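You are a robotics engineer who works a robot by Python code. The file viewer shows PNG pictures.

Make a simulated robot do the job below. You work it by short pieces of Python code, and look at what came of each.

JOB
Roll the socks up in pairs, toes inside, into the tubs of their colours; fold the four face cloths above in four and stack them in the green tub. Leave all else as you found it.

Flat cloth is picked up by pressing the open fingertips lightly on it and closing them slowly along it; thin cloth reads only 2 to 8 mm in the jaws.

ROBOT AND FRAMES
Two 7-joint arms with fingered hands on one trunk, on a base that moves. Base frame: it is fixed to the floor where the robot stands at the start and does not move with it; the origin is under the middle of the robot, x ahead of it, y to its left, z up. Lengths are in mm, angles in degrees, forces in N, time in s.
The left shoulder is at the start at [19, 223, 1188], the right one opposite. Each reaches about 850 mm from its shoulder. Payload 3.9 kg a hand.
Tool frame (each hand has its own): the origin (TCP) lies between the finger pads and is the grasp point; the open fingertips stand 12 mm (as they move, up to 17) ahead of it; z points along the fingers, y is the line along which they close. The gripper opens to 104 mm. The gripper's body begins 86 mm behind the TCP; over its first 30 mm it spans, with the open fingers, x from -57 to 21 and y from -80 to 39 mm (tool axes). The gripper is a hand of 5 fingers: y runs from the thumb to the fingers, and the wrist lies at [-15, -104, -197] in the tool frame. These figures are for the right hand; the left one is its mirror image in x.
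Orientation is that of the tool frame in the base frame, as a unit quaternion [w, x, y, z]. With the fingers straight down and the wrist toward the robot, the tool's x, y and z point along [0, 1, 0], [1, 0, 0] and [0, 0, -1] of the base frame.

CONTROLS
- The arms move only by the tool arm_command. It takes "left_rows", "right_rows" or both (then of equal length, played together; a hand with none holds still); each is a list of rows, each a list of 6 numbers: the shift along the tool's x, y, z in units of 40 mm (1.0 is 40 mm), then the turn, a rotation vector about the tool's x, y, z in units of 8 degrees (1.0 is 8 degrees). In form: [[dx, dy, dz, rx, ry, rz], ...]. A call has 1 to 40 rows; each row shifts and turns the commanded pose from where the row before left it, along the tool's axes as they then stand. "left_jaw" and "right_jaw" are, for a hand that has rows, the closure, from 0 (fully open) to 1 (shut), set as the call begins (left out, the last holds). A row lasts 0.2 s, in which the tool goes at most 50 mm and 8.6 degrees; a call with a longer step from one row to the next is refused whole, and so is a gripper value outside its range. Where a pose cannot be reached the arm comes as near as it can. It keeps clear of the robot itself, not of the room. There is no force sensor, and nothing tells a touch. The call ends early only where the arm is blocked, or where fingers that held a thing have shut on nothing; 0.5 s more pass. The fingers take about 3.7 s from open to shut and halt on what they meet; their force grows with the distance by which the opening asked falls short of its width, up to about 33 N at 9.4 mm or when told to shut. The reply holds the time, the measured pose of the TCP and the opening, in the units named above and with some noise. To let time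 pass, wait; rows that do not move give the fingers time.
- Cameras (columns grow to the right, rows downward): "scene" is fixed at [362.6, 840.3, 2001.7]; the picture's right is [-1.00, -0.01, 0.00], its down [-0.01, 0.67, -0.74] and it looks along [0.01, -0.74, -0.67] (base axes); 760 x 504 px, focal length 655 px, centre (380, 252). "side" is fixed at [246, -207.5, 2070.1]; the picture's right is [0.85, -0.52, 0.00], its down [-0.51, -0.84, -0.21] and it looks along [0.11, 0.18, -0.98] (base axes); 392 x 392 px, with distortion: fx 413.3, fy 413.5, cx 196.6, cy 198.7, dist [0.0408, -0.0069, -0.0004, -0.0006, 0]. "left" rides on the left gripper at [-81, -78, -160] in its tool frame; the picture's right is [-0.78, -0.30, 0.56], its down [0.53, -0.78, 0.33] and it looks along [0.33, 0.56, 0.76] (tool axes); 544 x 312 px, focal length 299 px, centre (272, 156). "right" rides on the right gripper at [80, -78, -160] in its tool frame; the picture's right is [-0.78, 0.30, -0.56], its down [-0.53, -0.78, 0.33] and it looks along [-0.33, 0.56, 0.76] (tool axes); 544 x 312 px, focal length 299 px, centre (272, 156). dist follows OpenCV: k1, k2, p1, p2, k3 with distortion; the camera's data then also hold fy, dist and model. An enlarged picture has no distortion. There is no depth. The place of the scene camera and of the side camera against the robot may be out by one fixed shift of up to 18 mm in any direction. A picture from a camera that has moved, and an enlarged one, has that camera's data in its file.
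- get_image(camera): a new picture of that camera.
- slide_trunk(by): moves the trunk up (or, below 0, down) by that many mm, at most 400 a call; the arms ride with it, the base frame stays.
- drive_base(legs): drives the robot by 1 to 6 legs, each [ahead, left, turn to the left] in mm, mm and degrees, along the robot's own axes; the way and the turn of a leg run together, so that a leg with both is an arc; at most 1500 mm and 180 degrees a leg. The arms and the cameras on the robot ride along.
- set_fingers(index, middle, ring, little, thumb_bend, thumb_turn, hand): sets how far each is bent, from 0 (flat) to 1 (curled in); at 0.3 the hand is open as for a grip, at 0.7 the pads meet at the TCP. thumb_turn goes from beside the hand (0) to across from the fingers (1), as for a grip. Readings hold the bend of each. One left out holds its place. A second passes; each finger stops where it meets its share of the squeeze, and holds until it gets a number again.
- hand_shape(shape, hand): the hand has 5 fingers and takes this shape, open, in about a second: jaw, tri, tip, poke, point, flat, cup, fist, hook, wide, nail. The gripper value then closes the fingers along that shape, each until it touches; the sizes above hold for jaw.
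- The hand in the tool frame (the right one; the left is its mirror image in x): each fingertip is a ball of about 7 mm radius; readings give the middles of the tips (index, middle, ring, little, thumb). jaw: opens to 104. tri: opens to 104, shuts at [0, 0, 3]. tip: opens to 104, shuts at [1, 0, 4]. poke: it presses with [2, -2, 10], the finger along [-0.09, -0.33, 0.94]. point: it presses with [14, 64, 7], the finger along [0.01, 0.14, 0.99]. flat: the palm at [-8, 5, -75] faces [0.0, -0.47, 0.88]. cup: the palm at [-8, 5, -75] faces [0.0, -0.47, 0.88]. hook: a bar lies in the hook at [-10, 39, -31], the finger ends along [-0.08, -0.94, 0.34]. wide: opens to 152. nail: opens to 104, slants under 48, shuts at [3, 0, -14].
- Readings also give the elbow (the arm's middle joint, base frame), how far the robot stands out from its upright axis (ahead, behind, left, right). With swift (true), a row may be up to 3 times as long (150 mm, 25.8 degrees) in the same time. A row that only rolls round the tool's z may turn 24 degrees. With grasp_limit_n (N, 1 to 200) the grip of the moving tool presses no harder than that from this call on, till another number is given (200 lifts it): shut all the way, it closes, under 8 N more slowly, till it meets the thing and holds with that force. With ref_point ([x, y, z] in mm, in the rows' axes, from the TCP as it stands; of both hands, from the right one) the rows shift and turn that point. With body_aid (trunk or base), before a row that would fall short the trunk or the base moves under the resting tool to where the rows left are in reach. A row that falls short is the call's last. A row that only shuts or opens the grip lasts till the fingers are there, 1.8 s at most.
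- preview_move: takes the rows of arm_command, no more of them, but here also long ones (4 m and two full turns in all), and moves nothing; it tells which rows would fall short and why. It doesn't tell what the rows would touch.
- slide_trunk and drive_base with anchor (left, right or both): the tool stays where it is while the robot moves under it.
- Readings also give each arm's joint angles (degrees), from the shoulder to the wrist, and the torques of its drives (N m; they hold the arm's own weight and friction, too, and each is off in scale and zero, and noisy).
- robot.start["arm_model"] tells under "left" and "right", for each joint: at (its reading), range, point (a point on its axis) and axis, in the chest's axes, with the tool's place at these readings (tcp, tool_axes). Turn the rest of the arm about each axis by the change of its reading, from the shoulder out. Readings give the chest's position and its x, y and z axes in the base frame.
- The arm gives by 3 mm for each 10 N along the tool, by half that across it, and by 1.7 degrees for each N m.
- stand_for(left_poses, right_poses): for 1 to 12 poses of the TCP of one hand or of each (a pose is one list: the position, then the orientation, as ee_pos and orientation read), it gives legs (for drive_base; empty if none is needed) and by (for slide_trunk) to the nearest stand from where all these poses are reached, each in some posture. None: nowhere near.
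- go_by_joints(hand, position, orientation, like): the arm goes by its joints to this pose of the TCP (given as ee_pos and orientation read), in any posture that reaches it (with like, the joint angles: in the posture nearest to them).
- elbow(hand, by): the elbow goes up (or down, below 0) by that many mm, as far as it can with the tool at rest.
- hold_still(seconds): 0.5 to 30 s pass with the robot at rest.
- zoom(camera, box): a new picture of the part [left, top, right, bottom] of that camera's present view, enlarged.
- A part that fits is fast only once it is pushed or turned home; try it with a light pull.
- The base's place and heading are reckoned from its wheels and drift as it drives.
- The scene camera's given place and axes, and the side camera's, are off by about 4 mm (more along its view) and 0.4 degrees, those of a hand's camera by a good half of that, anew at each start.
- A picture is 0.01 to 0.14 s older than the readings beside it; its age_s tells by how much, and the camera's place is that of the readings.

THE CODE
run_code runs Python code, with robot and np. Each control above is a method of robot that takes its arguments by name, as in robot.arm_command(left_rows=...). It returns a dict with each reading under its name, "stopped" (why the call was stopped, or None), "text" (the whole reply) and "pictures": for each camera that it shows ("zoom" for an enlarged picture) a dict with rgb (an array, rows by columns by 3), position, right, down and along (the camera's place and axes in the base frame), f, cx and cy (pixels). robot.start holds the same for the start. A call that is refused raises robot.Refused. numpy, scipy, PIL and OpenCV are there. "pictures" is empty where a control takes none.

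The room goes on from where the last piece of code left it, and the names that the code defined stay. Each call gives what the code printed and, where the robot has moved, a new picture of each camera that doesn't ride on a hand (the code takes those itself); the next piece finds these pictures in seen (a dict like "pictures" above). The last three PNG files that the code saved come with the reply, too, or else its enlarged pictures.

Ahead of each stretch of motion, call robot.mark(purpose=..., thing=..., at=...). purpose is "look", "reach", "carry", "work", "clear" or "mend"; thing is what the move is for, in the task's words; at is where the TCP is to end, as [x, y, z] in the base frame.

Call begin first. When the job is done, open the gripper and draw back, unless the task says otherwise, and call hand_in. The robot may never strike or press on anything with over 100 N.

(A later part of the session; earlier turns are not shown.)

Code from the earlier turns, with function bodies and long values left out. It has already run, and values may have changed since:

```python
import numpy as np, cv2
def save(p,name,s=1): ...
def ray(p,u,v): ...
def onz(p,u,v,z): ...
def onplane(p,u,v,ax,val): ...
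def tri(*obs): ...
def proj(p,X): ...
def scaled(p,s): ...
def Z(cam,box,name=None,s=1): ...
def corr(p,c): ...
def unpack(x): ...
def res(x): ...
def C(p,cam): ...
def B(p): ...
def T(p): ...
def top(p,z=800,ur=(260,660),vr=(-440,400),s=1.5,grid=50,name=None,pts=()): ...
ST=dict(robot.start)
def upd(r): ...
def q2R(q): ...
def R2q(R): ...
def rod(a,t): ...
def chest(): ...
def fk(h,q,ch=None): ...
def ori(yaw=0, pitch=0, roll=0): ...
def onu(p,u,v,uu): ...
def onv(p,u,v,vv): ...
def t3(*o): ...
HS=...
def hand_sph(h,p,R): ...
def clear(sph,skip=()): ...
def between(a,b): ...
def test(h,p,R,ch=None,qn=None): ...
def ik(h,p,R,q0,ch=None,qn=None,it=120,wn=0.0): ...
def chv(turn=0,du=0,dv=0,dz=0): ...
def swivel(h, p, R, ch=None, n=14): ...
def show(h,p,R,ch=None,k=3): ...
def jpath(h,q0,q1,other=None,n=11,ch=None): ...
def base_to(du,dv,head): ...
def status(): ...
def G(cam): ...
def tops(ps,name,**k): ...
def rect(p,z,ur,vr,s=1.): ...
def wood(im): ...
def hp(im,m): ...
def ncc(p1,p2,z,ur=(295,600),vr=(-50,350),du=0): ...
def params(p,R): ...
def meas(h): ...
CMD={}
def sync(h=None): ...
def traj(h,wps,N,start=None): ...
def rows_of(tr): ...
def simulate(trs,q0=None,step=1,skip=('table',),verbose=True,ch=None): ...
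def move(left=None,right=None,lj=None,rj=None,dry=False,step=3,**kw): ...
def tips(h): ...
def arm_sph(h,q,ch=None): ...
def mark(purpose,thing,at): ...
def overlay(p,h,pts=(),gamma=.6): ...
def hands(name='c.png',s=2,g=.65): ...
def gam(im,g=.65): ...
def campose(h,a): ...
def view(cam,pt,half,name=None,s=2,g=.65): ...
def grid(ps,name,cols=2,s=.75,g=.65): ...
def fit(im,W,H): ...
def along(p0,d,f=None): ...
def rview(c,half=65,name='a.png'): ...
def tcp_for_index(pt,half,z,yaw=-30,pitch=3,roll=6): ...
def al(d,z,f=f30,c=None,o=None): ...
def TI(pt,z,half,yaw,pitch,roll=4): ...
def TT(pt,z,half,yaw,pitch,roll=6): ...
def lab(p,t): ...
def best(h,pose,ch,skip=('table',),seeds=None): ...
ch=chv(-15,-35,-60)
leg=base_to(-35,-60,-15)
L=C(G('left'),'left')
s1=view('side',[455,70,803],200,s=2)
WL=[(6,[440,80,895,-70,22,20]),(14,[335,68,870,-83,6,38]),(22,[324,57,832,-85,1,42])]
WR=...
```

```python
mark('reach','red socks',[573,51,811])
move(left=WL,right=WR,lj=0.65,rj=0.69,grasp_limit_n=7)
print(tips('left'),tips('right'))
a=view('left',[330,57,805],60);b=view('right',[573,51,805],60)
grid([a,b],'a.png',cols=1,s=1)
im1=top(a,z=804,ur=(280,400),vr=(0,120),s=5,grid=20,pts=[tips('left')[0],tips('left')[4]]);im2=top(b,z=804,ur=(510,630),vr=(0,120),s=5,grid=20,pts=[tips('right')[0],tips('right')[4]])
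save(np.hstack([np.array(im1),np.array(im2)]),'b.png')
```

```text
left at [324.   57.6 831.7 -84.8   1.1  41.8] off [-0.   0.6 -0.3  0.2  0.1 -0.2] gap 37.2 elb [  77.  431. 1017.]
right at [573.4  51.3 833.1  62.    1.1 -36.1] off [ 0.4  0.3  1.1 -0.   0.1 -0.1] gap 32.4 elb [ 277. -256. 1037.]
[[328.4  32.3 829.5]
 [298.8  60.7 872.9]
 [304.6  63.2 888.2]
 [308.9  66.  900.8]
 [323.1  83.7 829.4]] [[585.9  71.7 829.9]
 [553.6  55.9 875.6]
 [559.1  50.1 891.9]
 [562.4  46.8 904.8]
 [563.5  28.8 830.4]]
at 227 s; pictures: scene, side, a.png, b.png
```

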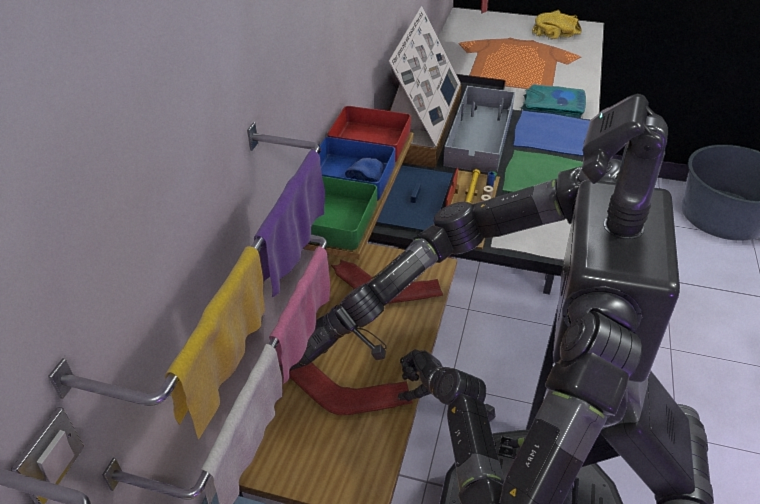

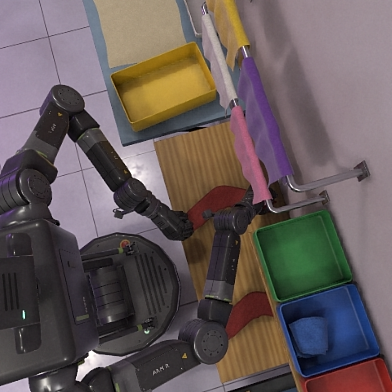

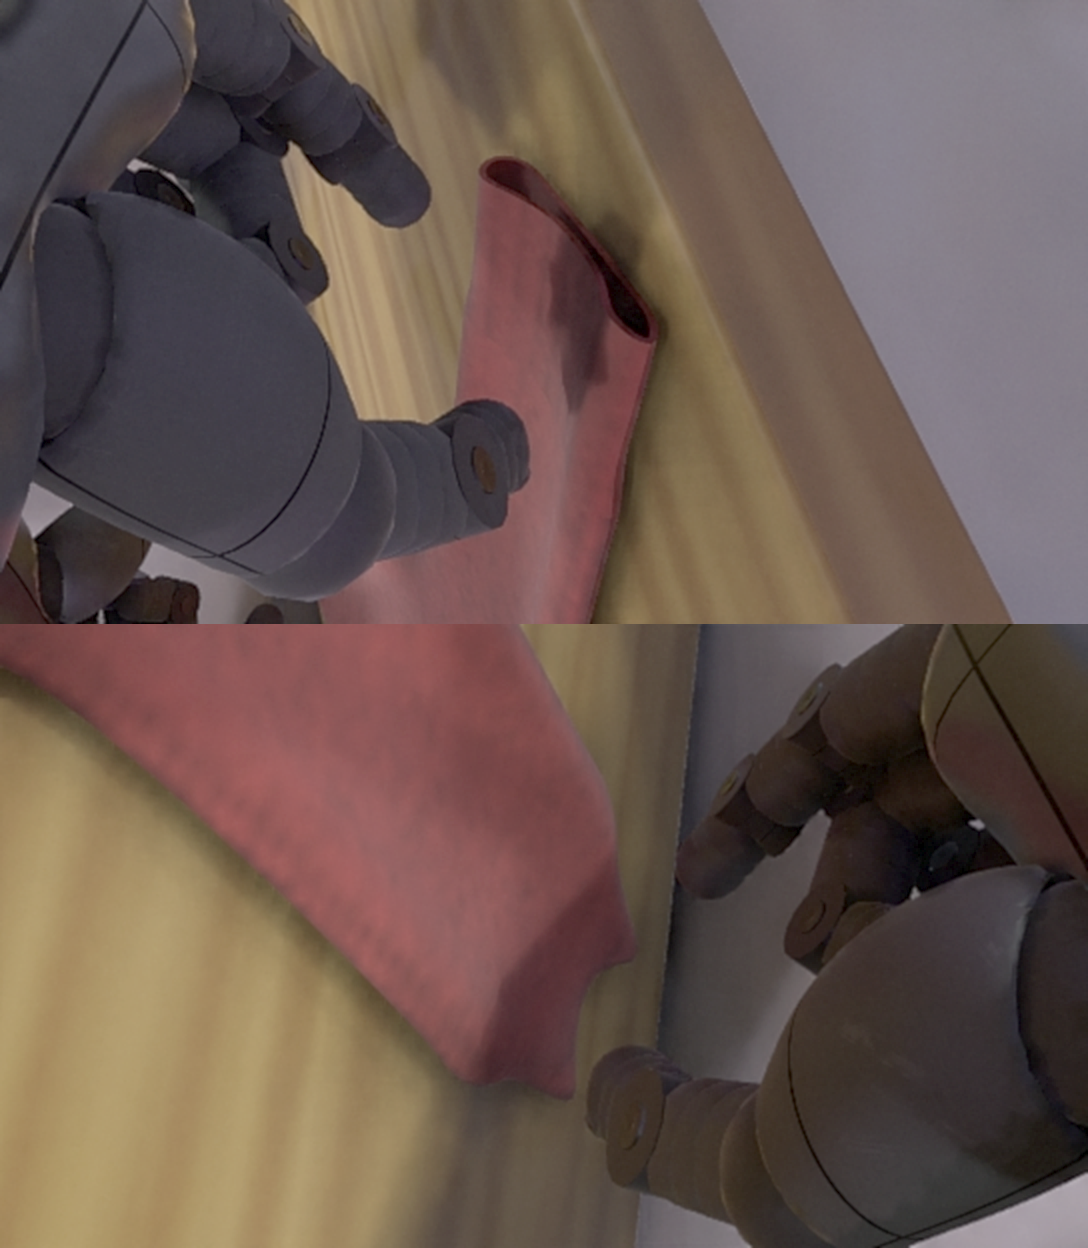

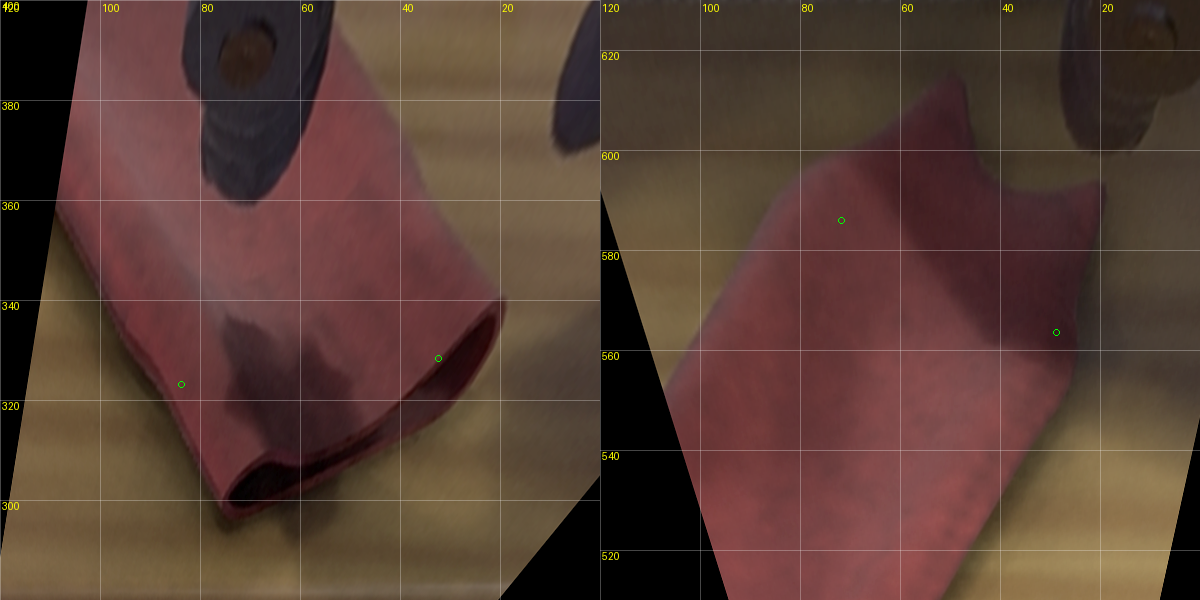

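```python
PL=[331,58,810,-80,1,42];PR=[573.5,52.5,809.5,62,1,-36]
move(left=[(4,PL)],right=[(4,PR)])
print(tips('left')[[0,4]],tips('right')[[0,4]])
move(left=[(10,PL)],right=[(10,PR)],lj=1,rj=1,grasp_limit_n=7)
a=view('left',[330,57,812],60);b=view('right',[573,51,812],60)
grid([a,b],'a.png',cols=1,s=1)
```

```text
left at [330.4  58.3 811.1 -80.2   1.1  42. ] off [-0.6  0.3  1.1 -0.2  0.1  0. ] gap 37.2 elb [ 71. 418. 997.]
right at [573.   52.4 811.5  62.    1.1 -36.1] off [-0.5 -0.1  2.  -0.   0.1 -0.1] gap 32.4 elb [ 279. -250. 1041.]
[[336.9  33.4 808.9]
 [328.6  84.7 808.8]] [[585.5  72.8 808.3]
 [564.2  29.3 808.8]]
left at [330.6  57.5 812.4 -80.2   1.5  41.9] off [-0.4 -0.5  2.4 -0.2  0.5 -0.1] gap 0.0 elb [ 71. 419. 997.]
right at [573.2  52.9 812.3  62.    1.3 -36.1] off [-0.3  0.4  2.8 -0.   0.3 -0.1] gap 0.0 elb [ 279. -249. 1041.]
at 232 s; pictures: scene, side, a.png
```

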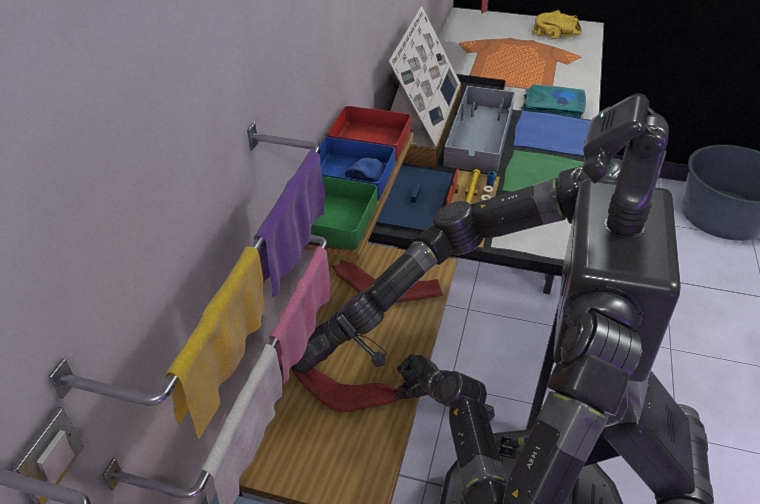

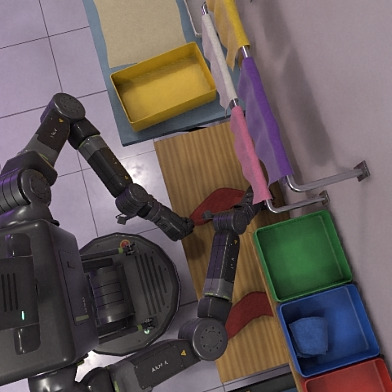

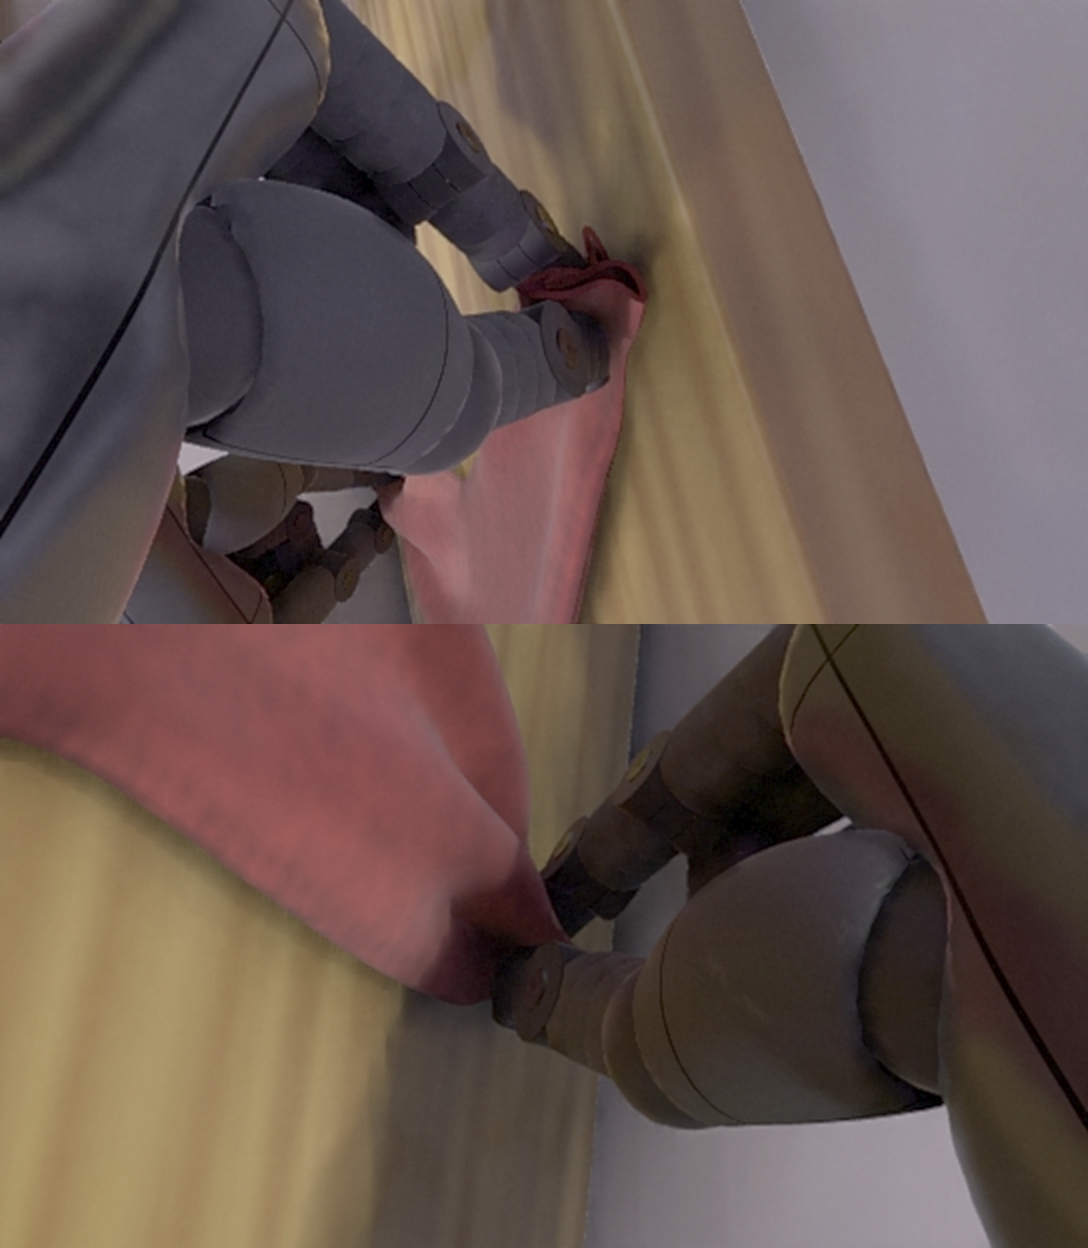

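```python
def rl(d,z,du=0): return [573.5-du,52.5+d,z]
def ll(d,z,du=0): return [331+du,58+d,z]
WR=[(4,rl(-28,836,1)+[62,2,-40]),(9,rl(-120,872,2)+[62,5,-46]),(15,rl(-255,878,2)+[62,5,-47])]
WL=[(4,ll(-28,836,1)+[-80,1,44]),(9,ll(-120,872,1)+[-80,1,48]),(15,ll(-255,878,1)+[-80,1,50])]
_=move(left=WL+[(19,ll(-305,848,1)+[-80,1,46]),(23,ll(-340,817)+[-80,1,42])],right=WR+[(19,rl(-305,848,1)+[62,3,-42]),(23,rl(-340,817)+[62,1,-36])],dry=True,step=2)
```

```text
max step 24.9 2.1
 0 l [ 24  53 -66 130   4 -43  -9] e0 [(113, 'tray', 'fore'), (133, 'ltable', 'fore')] | r [ 65  -2 -87  59  22 -44  10] e0 [(18, 'wall', 'lit'), (30, 'lowcloth', 'wrist')] | (24, 'kn', 'cam')
 2 l [ 24  51 -66 131   4 -46  -9] e0 [(110, 'tray', 'fore'), (130, 'ltable', 'fore')] | r [ 65   0 -87  63  20 -46  11] e0 [(20, 'wall', 'lit'), (31, 'lowcloth', 'wrist')] | (23, 'kn', 'cam')
 4 l [ 26  48 -66 133   3 -51 -10] e0 [(101, 'tray', 'fore'), (118, 'ltable', 'elb')] | r [ 66   5 -87  69  17 -48  13] e0 [(23, 'wall', 'lit'), (28, 'lowcloth', 'flange')] | (21, 'kn', 'cam')
 6 l [ 27  42 -67 133   1 -58 -11] e0 [(80, 'tray', 'elb'), (93, 'ltable', 'elb')] | r [ 66  11 -87  77  14 -50  15] e0 [(27, 'wall', 'lit'), (32, 'lowcloth', 'heel')] | (21, 'kn', 'cam')
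 8 l [ 29  33 -69 132  -2 -65 -12] e0 [(70, 'tray', 'elb'), (72, 'ltable', 'elb')] | r [ 66  18 -86  85  11 -50  16] e0 [(31, 'wall', 'lit'), (35, 'shelf', 'wrist')] | (23, 'lit', 'cam')
10 l [ 30  24 -71 129  -6 -70 -13] e0 [(79, 'ltable', 'elb'), (86, 'tray', 'elb')] | r [ 66  25 -86  90  10 -49  15] e0 [(32, 'wall', 'lit'), (34, 'shelf', 'wrist')] | (24, 'lit', 'cam')
12 l [ 31  14 -74 123  -9 -73 -13] e0 [(111, 'ltable', 'elb'), (123, 'tray', 'elb')] | r [ 66  32 -86  94  11 -45  15] e0 [(32, 'wall', 'lit'), (34, 'shelf', 'wrist')] | (25, 'lit', 'cam')
14 l [ 32   6 -75 116 -12 -74 -13] e0 [(150, 'ltable', 'elb'), (163, 'tray', 'elb')] | r [ 66  39 -86  96  12 -41  13] e0 [(33, 'shelf', 'wrist'), (33, 'wall', 'lit')] | (26, 'lit', 'cam')
16 l [ 32   1 -76 110 -13 -74 -13] e0 [(166, 'shelf', 'kn'), (179, 'ltable', 'elb')] | r [ 66  43 -87  97  14 -37  12] e0 [(32, 'wall', 'lit'), (34, 'shelf', 'wrist')] | (25, 'lit', 'cam')
18 l [ 32  -3 -76 104 -13 -72 -11] e0 [(153, 'rtable', 'fm'), (175, 'shelf', 'kn')] | r [ 67  45 -89  94  20 -32   9] e0 [(28, 'wall', 'lit'), (36, 'shelf', 'wrist')] | (23, 'lit', 'cam')
20 l [ 31  -6 -76  98 -12 -69 -10] e0 [(128, 'rtable', 'fm'), (186, 'shelf', 'kn')] | r [ 70  47 -93  90  27 -27   6] e0 [(24, 'wall', 'lit'), (41, 'shelf', 'wrist')] | (22, 'kn', 'cam')
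22 l [ 31  -9 -76  92 -11 -66  -9] e0 [(106, 'rtable', 'fm'), (198, 'shelf', 'kn')] | r [ 73  47 -99  86  37 -22   1] e0 [(19, 'wall', 'lit'), (45, 'shelf', 'fore')] | (24, 'kn', 'cam')
23 l [ 31  -9 -76  90 -11 -65  -9] e0 [(102, 'rtable', 'fm'), (200, 'shelf', 'kn')] | r [  74   47 -100   85   39  -21   -1] e0 [(18, 'wall', 'lit'), (45, 'shelf', 'fore')] | (25, 'kn', 'cam')
every row is in reach
left fingertips at the last pose, as now bent (base frame): [[245.0, -365.0, 813.0], [212.0, -354.0, 867.0], [220.0, -352.0, 883.0], [226.0, -351.0, 894.0], [248.0, -350.0, 814.0]]
right fingertips at the last pose, as now bent (base frame): [[484.0, -425.0, 813.0], [455.0, -413.0, 870.0], [461.0, -420.0, 885.0], [464.0, -426.0, 897.0], [473.0, -437.0, 814.0]]
at 232 s; pictures: scene, side
```

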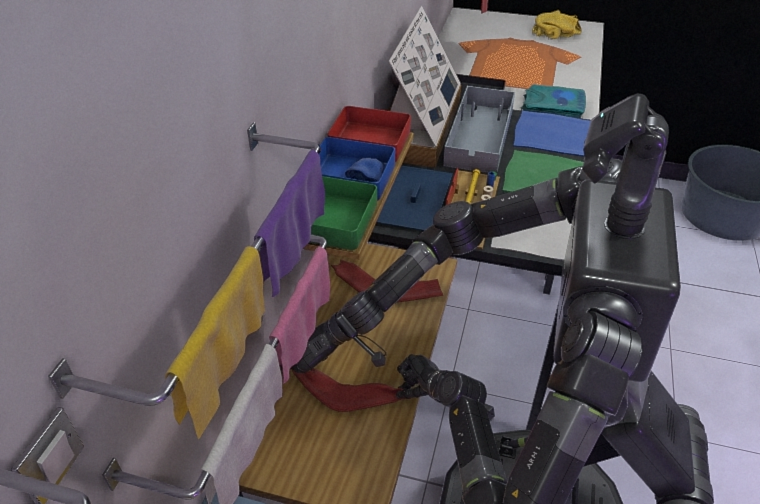

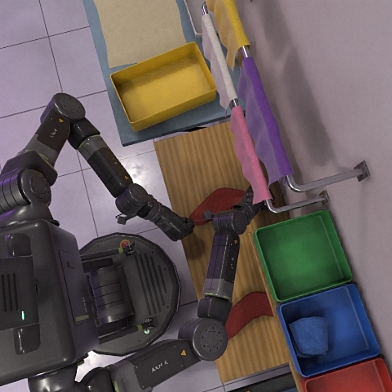

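```python
mark('carry','red socks',rl(-340,817))
move(left=WL,right=WR)
status()
q=view('scene',[455,-210,830],190,name='a.png',s=1.5,g=.7)
a=view('left',[380,-220,830],110);b=view('right',[520,-220,830],110)
grid([a,b],'b.png',cols=1,s=1)
```

```text
left at [ 332.2 -196.9  877.8  -79.9    0.9   50.1] off [ 0.2  0.1 -0.2  0.1 -0.1  0.1] gap 0.0 elb [154. 166. 906.]
right at [ 572.5 -203.2  878.9   62.4    5.1  -46.8] off [ 1.  -0.7  0.9  0.4  0.1  0.2] gap 0.0 elb [ 222. -482. 1077.]
left tcp [ 332.2 -196.9  877.8] gap 0.0 q [ 32   4 -76 114 -13 -75 -13] elb [154. 166. 906.] [(87, 'table', 'fm'), (164, 'shelf', 'kn'), (166, 'ltable', 'elb')]
right tcp [ 572.5 -203.2  878.9] gap 0.0 q [ 66  41 -86  97  14 -39  12] elb [ 222. -482. 1077.] [(30, 'shelf', 'wrist'), (32, 'wall', 'lit'), (49, 'tubs', 'wrist')]
t 236.4 base [-32.8 -57.3] -15.2 chest z 1188.3 stopped None
at 236 s; pictures: scene, side, a.png, b.png
```

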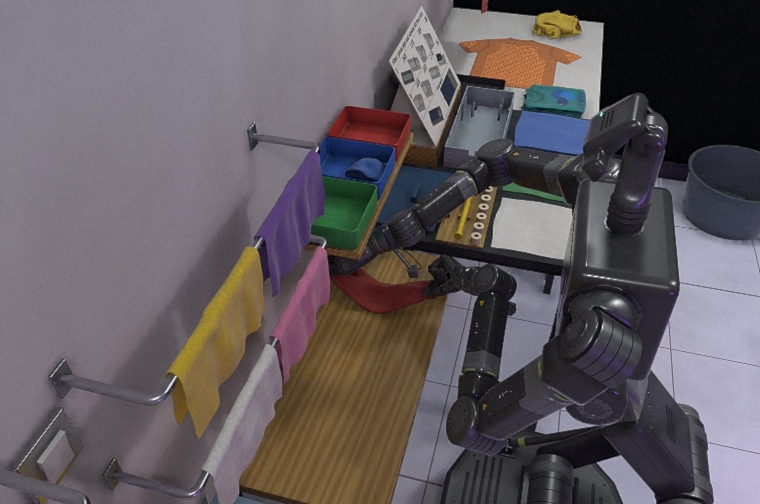

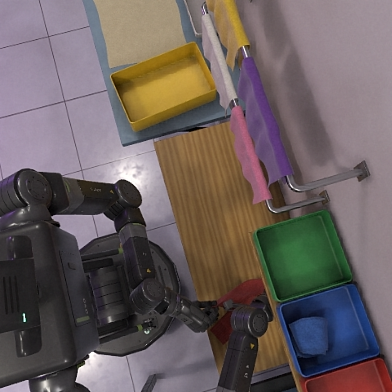

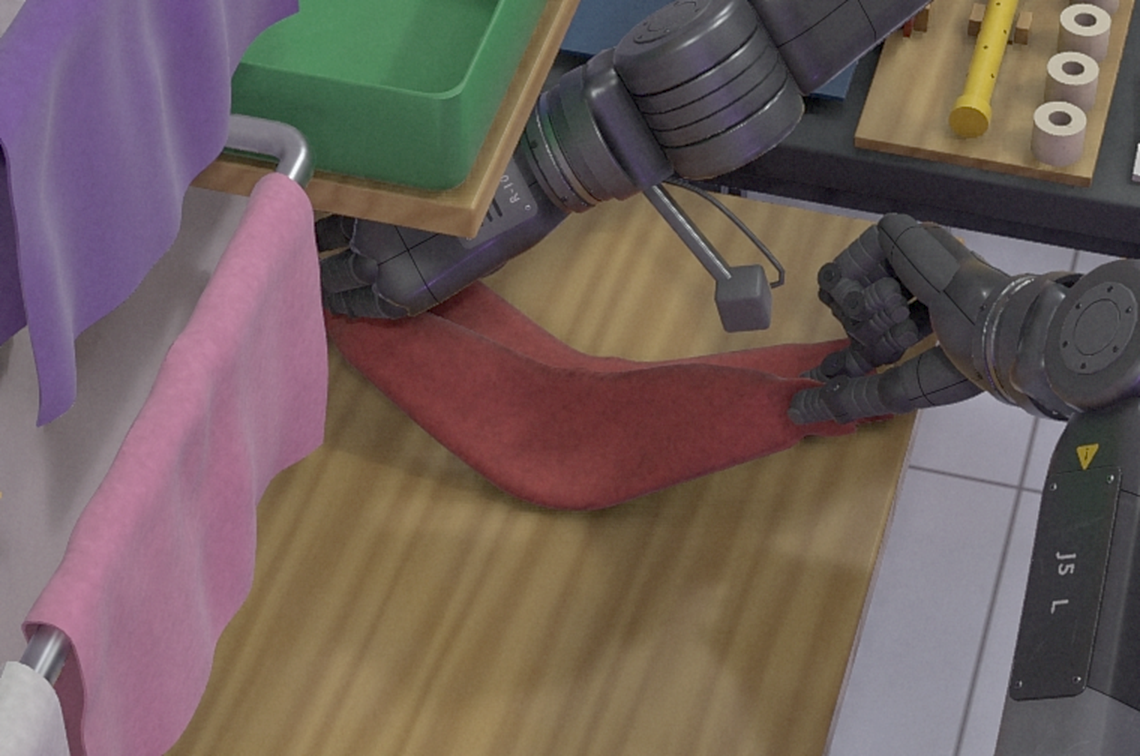

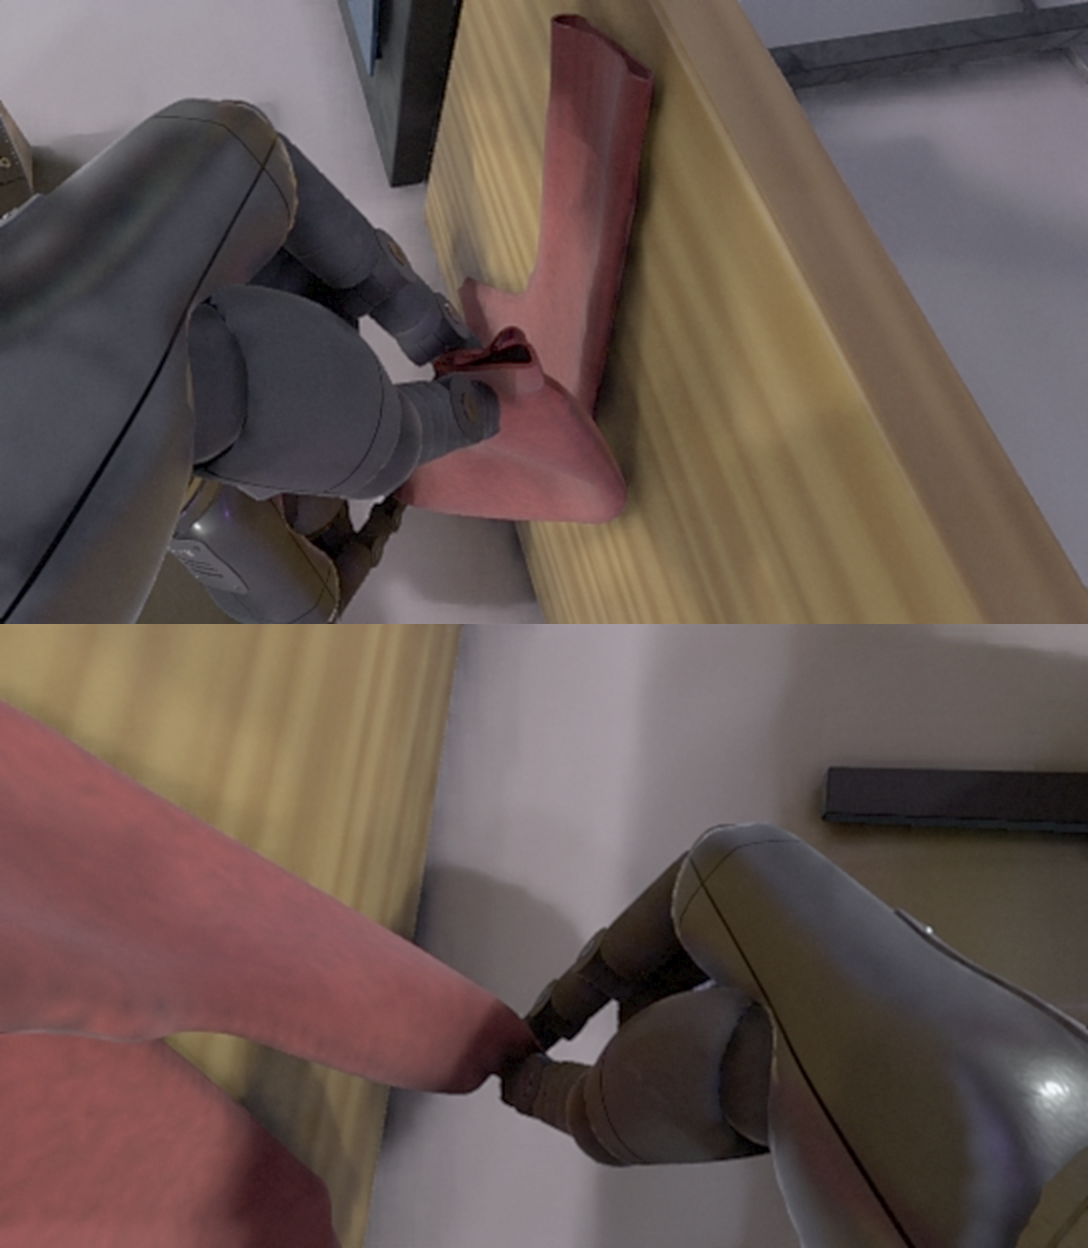

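```python
s2=view('side',[420,-220,803],130,s=2);R_=C(G('right'),'right');L=C(G('left'),'left')
tops([q,s2,R_,L],'a.png',z=805,ur=(270,640),vr=(-340,-130),s=2.1,grid=20)
print(t3((q,578,510),(a,622,500)))
```

```text
(array([ 439., -159.,  798.]), [3.8, 3.8])
at 236 s; pictures: a.png
```

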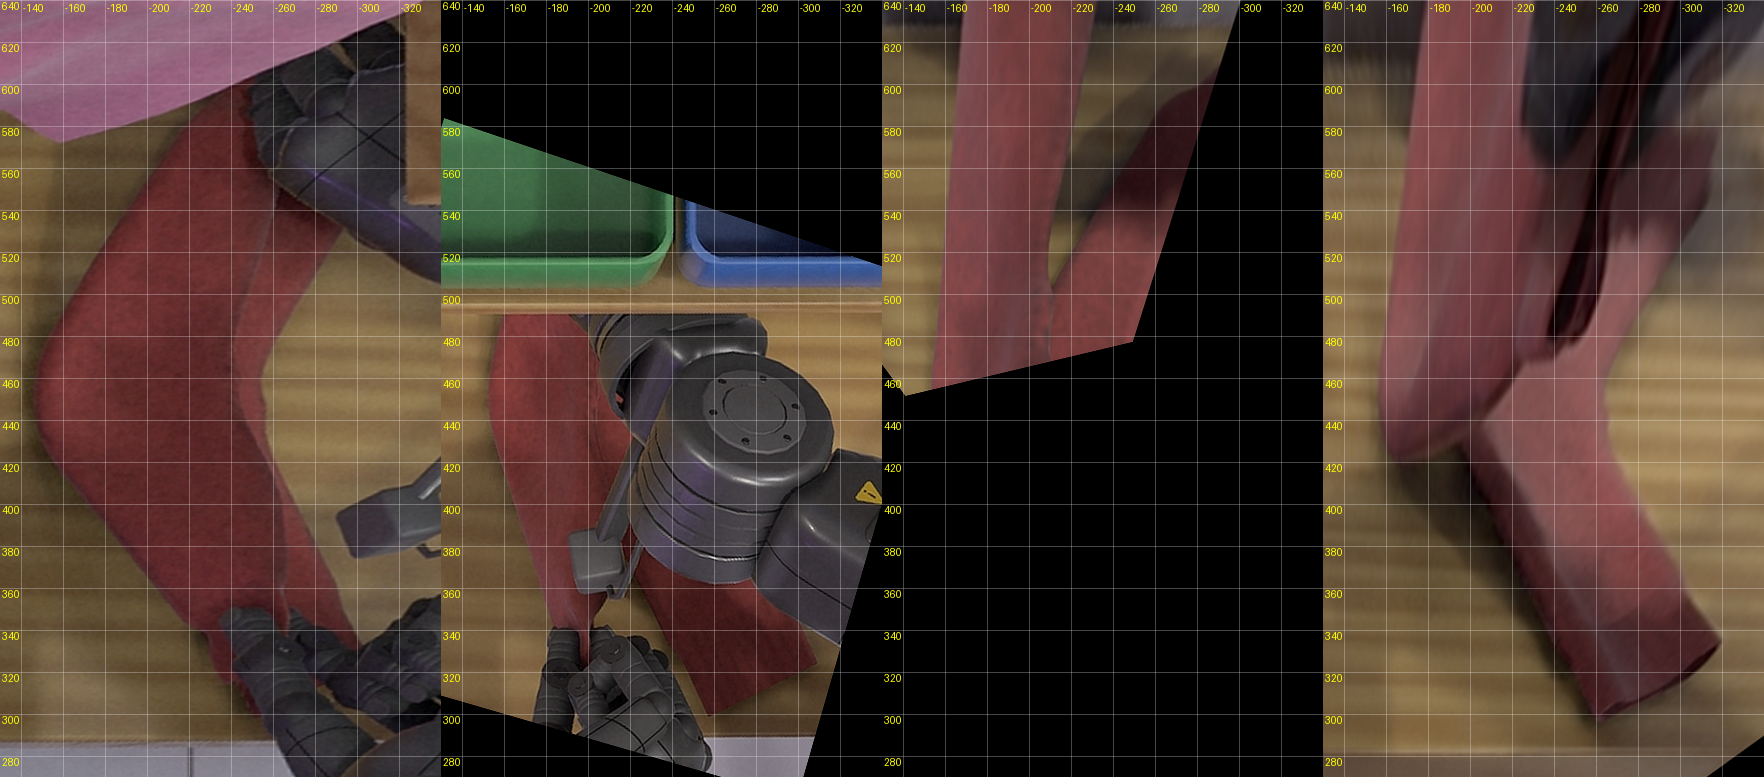

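```python
WR=[(3,rl(-292,885,2)+[62,5,-49]),(6,rl(-316,866,1)+[62,3,-45]),(9,rl(-333,841,0)+[62,2,-40]),(12,rl(-340,817,-1)+[62,1,-36])]
WL=[(3,ll(-292,885,2)+[-80,1,51]),(6,ll(-316,866,1)+[-80,1,48]),(9,ll(-333,841,1)+[-80,1,45]),(12,ll(-340,817,1)+[-80,1,42])]
move(left=WL,right=WR)
status()
q=view('scene',[455,-260,810],180,name='a.png',s=1.5,g=.7)
a=view('left',[380,-260,810],90);b=view('right',[540,-265,810],80)
grid([a,b],'b.png',cols=1,s=1)
```

```text
left at [ 332.  -282.9  816.5  -79.9    1.    42.1] off [ 0.  -0.9 -0.5  0.1 -0.   0.1] gap 0.0 elb [196. 105. 943.]
right at [ 575.9 -287.8  817.    62.2    1.   -36.1] off [ 1.4 -0.3  0.   0.2  0.  -0.1] gap 0.0 elb [ 214. -503. 1107.]
left tcp [ 332.  -282.9  816.5] gap 0.0 q [ 42  -7 -87  91  -5 -67   5] elb [196. 105. 943.] [(30, 'table', 'fm'), (102, 'rtable', 'fm'), (199, 'shelf', 'kn')]
right tcp [ 575.9 -287.8  817. ] gap 0.0 q [ 73  46 -99  85  40 -22  -2] elb [ 214. -503. 1107.] [(16, 'wall', 'lit'), (33, 'table', 'fm'), (44, 'shelf', 'fore')]
t 239.3 base [-32.8 -57.3] -15.2 chest z 1188.5 stopped None
at 239 s; pictures: scene, side, a.png, b.png
```

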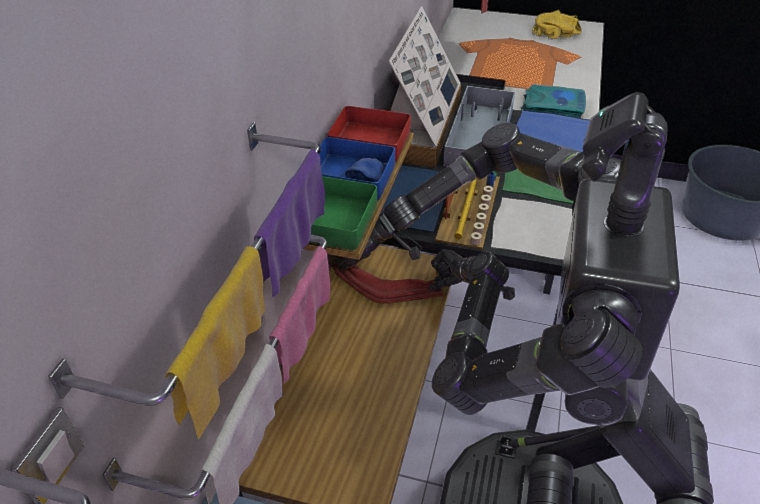

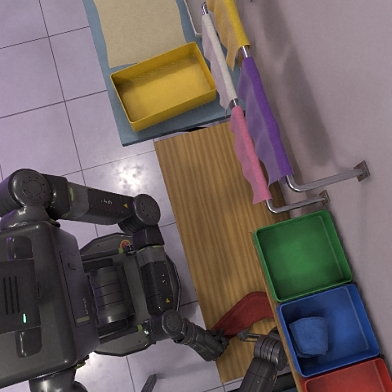

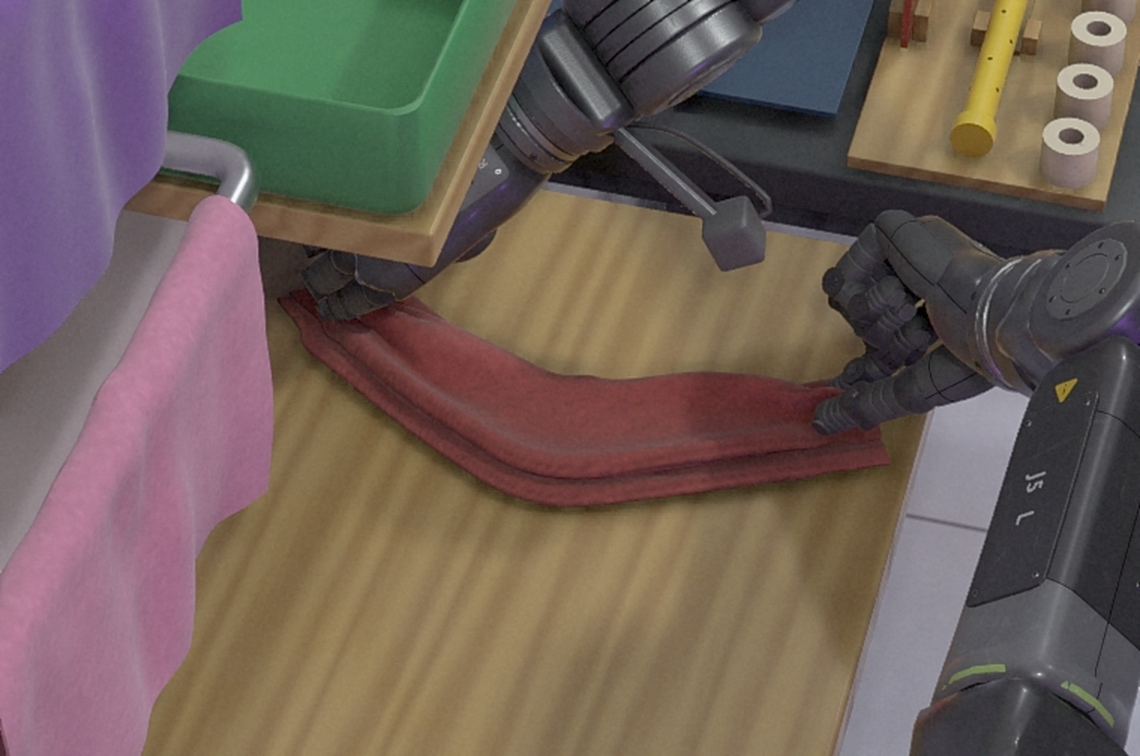

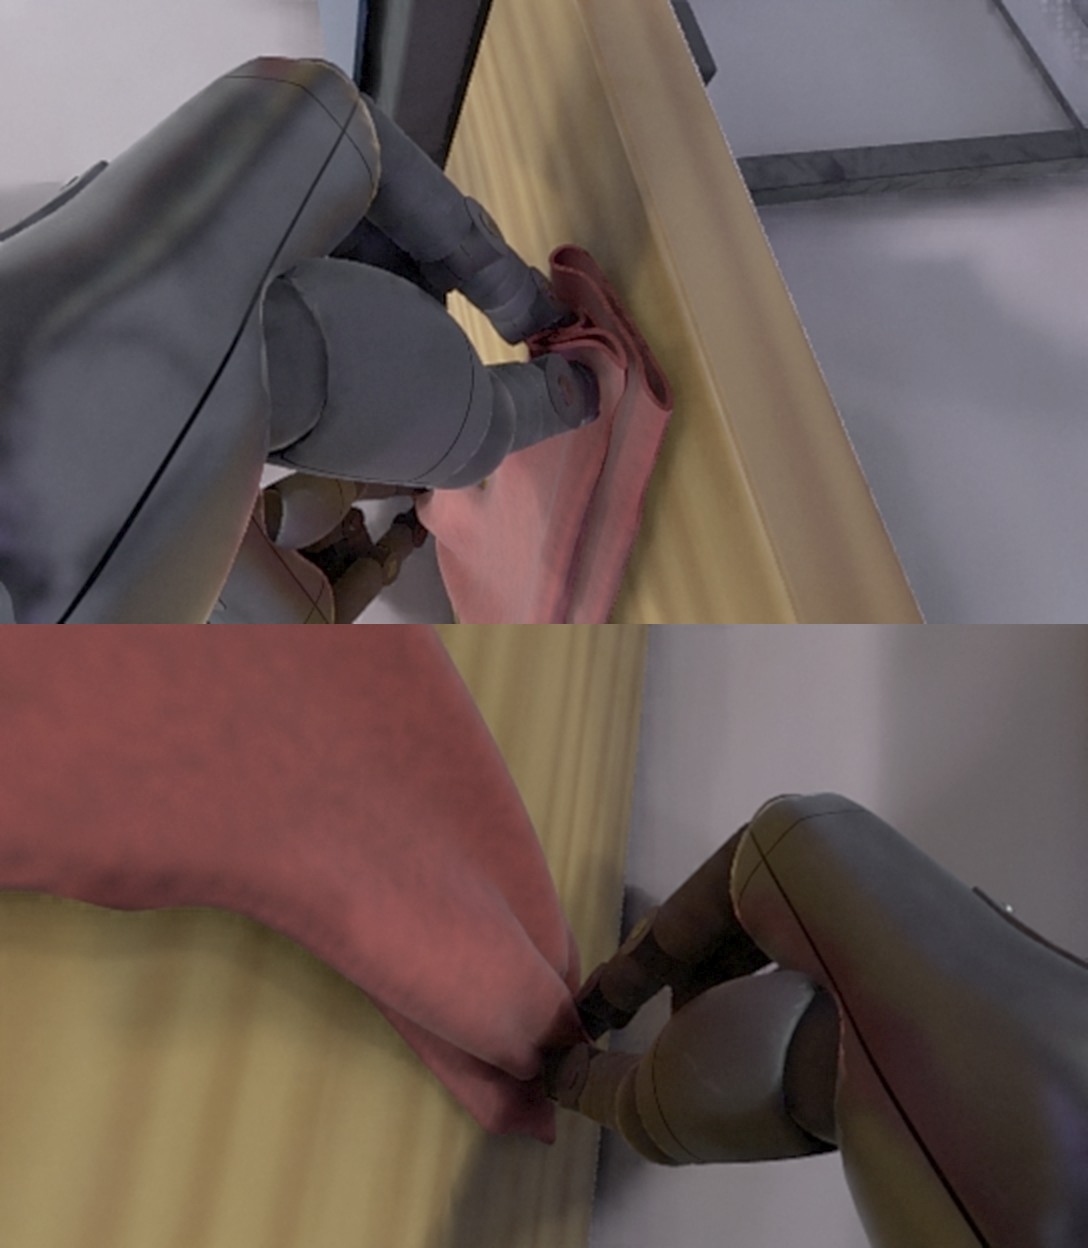

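```python
for pose in([500,15,872,-58,33,6],[440,-10,880,-62,36,6],[420,0,885,-65,38,6],[400,10,885,-60,40,6],[400,10,885,-70,40,0]):
    c=campose('left',pose)
    print(pose,T(c['position']).round(),[proj(c,B(p)).round() for p in([590,-295,810],[520,-255,830],[450,-228,830],[380,-250,830],[320,-285,810])])
    test('left',pose[:3],ori(*pose[3:]),qn=ST['left_joint angles'])
ss=swivel('right',[570,-280,815],ori(-28,2,4))
for q_ in ss[:8]: print(q_.round(),T(fk('right',q_)[2][3]).round(),clear(arm_sph('right',q_),('table',))[:2])
```

```text
[500, 15, 872, -58, 33, 6] [340.  89. 956.] [array([733., 137.]), array([787.,  98.]), array([901.,  55.]), array([1087.,  -68.]), array([1320., -179.])]
left [500  15 872] q [ 69.  46. -97.  95.  62.   1.   4.] err 0.0 elb [ 207.  389. 1095.] [(42, 'lowcloth', 'heel'), (61, 'table', 'thm'), (82, 'wall', 'lit')]
[440, -10, 880, -62, 36, 6] [283.  78. 956.] [array([661., 229.]), array([696., 204.]), array([775., 179.]), array([907.,  91.]), array([1073.,   16.])]
left [440 -10 880] q [ 55.  50. -82. 106.  55.  -4.   2.] err 0.0 elb [ 169.  402. 1054.] [(57, 'lowcloth', 'kn'), (66, 'table', 'thm'), (97, 'tray', 'fore')]
[420, 0, 885, -65, 38, 6] [267.  99. 956.] [array([644., 260.]), array([675., 235.]), array([746., 211.]), array([861., 133.]), array([1002.,   68.])]
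left [420   0 885] q [ 61.  54. -91. 108.  44.   4.  14.] err 0.0 elb [ 166.  417. 1079.] [(63, 'lowcloth', 'lit'), (69, 'table', 'thm'), (111, 'tray', 'fore')]
[400, 10, 885, -60, 40, 6] [238.  97. 950.] [array([669., 251.]), array([695., 229.]), array([761., 209.]), array([875., 135.]), array([1024.,   72.])]
left [400  10 885] q [ 39.  55. -68. 114.  37.  -3.  13.] err 0.0 elb [ 113.  423. 1031.] [(66, 'table', 'thm'), (76, 'lowcloth', 'lit'), (88, 'tray', 'fore')]
[400, 10, 885, -70, 40, 0] [269. 135. 957.] [array([585., 310.]), array([617., 285.]), array([683., 264.]), array([780., 202.]), array([890., 159.])]
left [400  10 885] q [  99.   41. -145.  104.   71.   38.    7.] err 0.0 elb [ 240.  372. 1203.] [(66, 'table', 'thm'), (73, 'lowcloth', 'lit'), (128, 'shelf', 'lit')]
[ 32.  -1.  -4.  81. -16. -76.  33.] [ 170. -276.  915.] [(7, 'wall', 'fm'), (23, 'shelf', 'wrist')]
[ 32.   3.  -9.  81. -13. -77.  36.] [ 172. -295.  916.] [(7, 'wall', 'fm'), (23, 'shelf', 'wrist')]
[ 33.   3.  -9.  81. -12. -77.  37.] [ 172. -296.  917.] [(7, 'wall', 'fm'), (23, 'shelf', 'wrist')]
[ 32.  -7.   4.  81. -22. -74.  26.] [ 169. -243.  917.] [(7, 'wall', 'fm'), (23, 'shelf', 'wrist')]
[ 35.  13. -22.  81.  -3. -79.  48.] [ 181. -347.  930.] [(7, 'wall', 'fm'), (23, 'shelf', 'wrist')]
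[ 40.  21. -34.  81.   6. -78.  57.] [ 191. -386.  952.] [(7, 'wall', 'fm'), (23, 'shelf', 'wrist')]
[ 40.  21. -34.  81.   6. -78.  58.] [ 192. -386.  953.] [(7, 'wall', 'fm'), (23, 'shelf', 'wrist')]
[ 40.  21. -35.  81.   7. -78.  58.] [ 193. -389.  955.] [(7, 'wall', 'fm'), (23, 'shelf', 'wrist')]
at 239 s; pictures: none, as the robot has not moved
```

```python
res=[]
for u in(380,420):
 for v in(-20,30):
  for z in(870,910):
   for yaw in(-50,-60,-70):
    for pit in(20,28,34):
     for ro in(6,18,30):
      pose=[u,v,z,yaw,pit,ro];c=campose('left',pose);px=np.array([proj(c,B(p)) for p in([590,-295,810],[520,-255,850],[450,-228,860],[380,-250,850],[340,-275,810])])
      m=min((px[:,1]-20).min(),(1068-px[:,0]).min(),(px[:,0]-560).min())
      if m<0: continue
      q_,e=ik('left',B(pose[:3]),ori(*pose[3:]),[35,30,-60,110,0,-40,0],it=40)
      if e<1 and q_[5]<-18: res.append((round(m),pose,q_.round(),T(fk('left',q_)[2][3]).round(),T(c['position']).round()))
res.sort(key=lambda r:-r[0])
for r in res[:10]:print(r)
```

```text
(80, [380, -20, 910, -70, 34, 18], array([ 35.,  51., -61., 123.,  32., -21.,   6.]), array([ 116.,  408., 1010.]), array([215.,  65., 972.]))
(72, [380, -20, 910, -60, 34, 6], array([ 35.,  50., -58., 123.,  39., -24.,  10.]), array([ 116.,  405., 1006.]), array([222.,  61., 991.]))
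(69, [380, -20, 910, -50, 28, 6], array([ 27.,  42., -49., 128.,  25., -44.,  19.]), array([107., 372., 964.]), array([ 216.,   25., 1006.]))
(60, [420, -20, 910, -60, 28, 6], array([ 44.,  46., -61., 116.,  50., -30.,   4.]), array([ 155.,  389., 1018.]), array([ 266.,   53., 1006.]))
(54, [420, -20, 910, -60, 34, 6], array([ 43.,  48., -63., 115.,  47., -20.,   5.]), array([ 144.,  397., 1019.]), array([262.,  61., 991.]))
(51, [380, -20, 910, -70, 28, 18], array([ 39.,  49., -61., 125.,  36., -30.,   4.]), array([ 130.,  402., 1013.]), array([218.,  58., 986.]))
(47, [380, 30, 910, -60, 28, 6], array([ 41.,  59., -61., 124.,  52., -24.,   3.]), array([ 109.,  436., 1050.]), array([ 226.,  103., 1006.]))
(45, [380, -20, 910, -50, 34, 6], array([ 22.,  43., -47., 127.,  21., -35.,  20.]), array([ 87., 377., 959.]), array([210.,  32., 991.]))
(45, [380, -20, 910, -60, 28, 6], array([ 37.,  48., -58., 124.,  42., -33.,   9.]), array([ 130.,  397., 1007.]), array([ 226.,   53., 1006.]))
(41, [380, -20, 910, -60, 34, 18], array([ 23.,  44., -50., 128.,  15., -33.,  15.]), array([ 88., 381., 964.]), array([203.,  35., 972.]))
at 239 s; pictures: none, as the robot has not moved
```

```python
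mark('clear','red socks',[545,-265,850])
upd(robot.elbow(hand='right',by=-150));status();print(meas('right').round(1))
WR=[(6,[575,-287.5,821,62,1,-36]),(9,[570,-285,842,56,2,-33]),(15,[548,-268,852,15,6,-12]),(21,[540,-262,848,-26,8,4])]
WL=[(6,[332,-282,821,-80,1,42]),(9,[332,-272,848,-80,3,41]),(15,[355,-120,895,-70,16,26]),(21,[400,20,905,-58,29,8])]
_=move(left=WL,right=WR,dry=True,step=2)
```

```text
left tcp [ 332.1 -282.5  816.8] gap 0.0 q [ 42  -7 -87  91  -5 -67   5] elb [196. 105. 943.] [(31, 'table', 'fm'), (102, 'rtable', 'fm'), (198, 'shelf', 'kn')]
right tcp [ 575.1 -288.1  817.4] gap 0.0 q [ 34  33 -33  85  43 -47 -50] elb [ 153. -447.  959.] [(17, 'wall', 'lit'), (34, 'table', 'fm'), (46, 'shelf', 'wrist')]
t 241.4 base [-32.8 -57.3] -15.2 chest z 1188.1 stopped None
[ 575.1 -288.1  817.4   62.2    1.   -35.9]
max step 33.0 9.2
 0 l [ 42  -7 -87  91  -5 -67   5] e0 [(102, 'rtable', 'fm'), (199, 'shelf', 'kn')] | r [ 34  33 -33  85  43 -47 -49] e0 [(17, 'wall', 'lit'), (48, 'shelf', 'wrist')] | (25, 'kn', 'cam')
 2 l [ 42  -7 -87  91  -5 -67   5] e0 [(102, 'rtable', 'fm'), (199, 'shelf', 'kn')] | r [ 34  33 -33  85  43 -47 -49] e0 [(17, 'wall', 'lit'), (47, 'shelf', 'wrist')] | (25, 'kn', 'cam')
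 4 l [ 42  -7 -87  91  -5 -67   5] e0 [(102, 'rtable', 'fm'), (198, 'shelf', 'kn')] | r [ 34  33 -33  85  43 -47 -49] e0 [(17, 'wall', 'lit'), (46, 'shelf', 'wrist')] | (25, 'kn', 'cam')
 6 l [ 43  -7 -87  92  -5 -68   5] e0 [(102, 'rtable', 'fm'), (196, 'shelf', 'kn')] | r [ 34  33 -33  85  43 -48 -49] e0 [(17, 'wall', 'lit'), (44, 'shelf', 'wrist')] | (25, 'kn', 'cam')
 8 l [ 43  -6 -85  95  -3 -69   4] e0 [(111, 'rtable', 'fm'), (183, 'shelf', 'kn')] | r [ 35  32 -32  88  40 -51 -44] e0 [(16, 'wall', 'lit'), (28, 'shelf', 'wrist')] | (25, 'kn', 'cam')
10 l [ 44  -3 -83 101  -1 -70   4] e0 [(135, 'rtable', 'fm'), (165, 'shelf', 'kn')] | r [ 34  30 -30  90  34 -56 -34] e0 [(15, 'wall', 'lit'), (16, 'shelf', 'wrist')] | (23, 'kn', 'cam')
12 l [ 43   6 -78 112   3 -70   6] e0 [(142, 'shelf', 'kn'), (157, 'tray', 'elb')] | r [ 34  26 -27  92  26 -64 -19] e0 [(6, 'shelf', 'wrist'), (15, 'wall', 'lit')] | (14, 'lit', 'cam')
14 l [ 41  18 -72 121   9 -66   9] e0 [(94, 'tray', 'elb'), (111, 'ltable', 'elb')] | r [ 32  21 -23  93  17 -71  -3] e0 [(2, 'shelf', 'wrist'), (20, 'wall', 'lit')] | (12, 'lit', 'cam')
16 l [ 39  30 -65 126  17 -57  11] e0 [(55, 'tray', 'elb'), (84, 'ltable', 'elb')] | r [ 31  16 -20  94   8 -75  11] e0 [(3, 'shelf', 'wrist'), (23, 'tubs', 'wrist')] | (43, 'lit', 'cam')
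18 l [ 38  43 -60 125  29 -42  12] e0 [(67, 'tray', 'elb'), (88, 'lowcloth', 'kn')] | r [ 29  11 -17  95  -3 -79  26] e0 [(9, 'shelf', 'wrist'), (28, 'tubs', 'wrist')] | (90, 'fm', 'cam')
20 l [ 38  53 -59 122  40 -29  10] e0 [(61, 'lowcloth', 'lit'), (98, 'tray', 'fore')] | r [ 27   7 -15  95 -12 -81  38] e0 [(14, 'shelf', 'wrist'), (34, 'tubs', 'wrist')] | (124, 'fm', 'cam')
21 l [ 38  54 -59 121  43 -26   9] e0 [(59, 'lowcloth', 'lit'), (102, 'tray', 'fore')] | r [ 27   6 -15  95 -14 -81  40] e0 [(15, 'shelf', 'wrist'), (35, 'tubs', 'wrist')] | (130, 'fm', 'cam')
every row is in reach
left fingertips at the last pose, as now bent (base frame): [[392.0, -93.0, 903.0], [383.0, -57.0, 956.0], [395.0, -47.0, 963.0], [405.0, -39.0, 967.0], [390.0, -80.0, 896.0]]
right fingertips at the last pose, as now bent (base frame): [[459.0, -399.0, 845.0], [435.0, -398.0, 906.0], [423.0, -409.0, 911.0], [413.0, -417.0, 916.0], [446.0, -390.0, 844.0]]
at 242 s; pictures: scene, side
```

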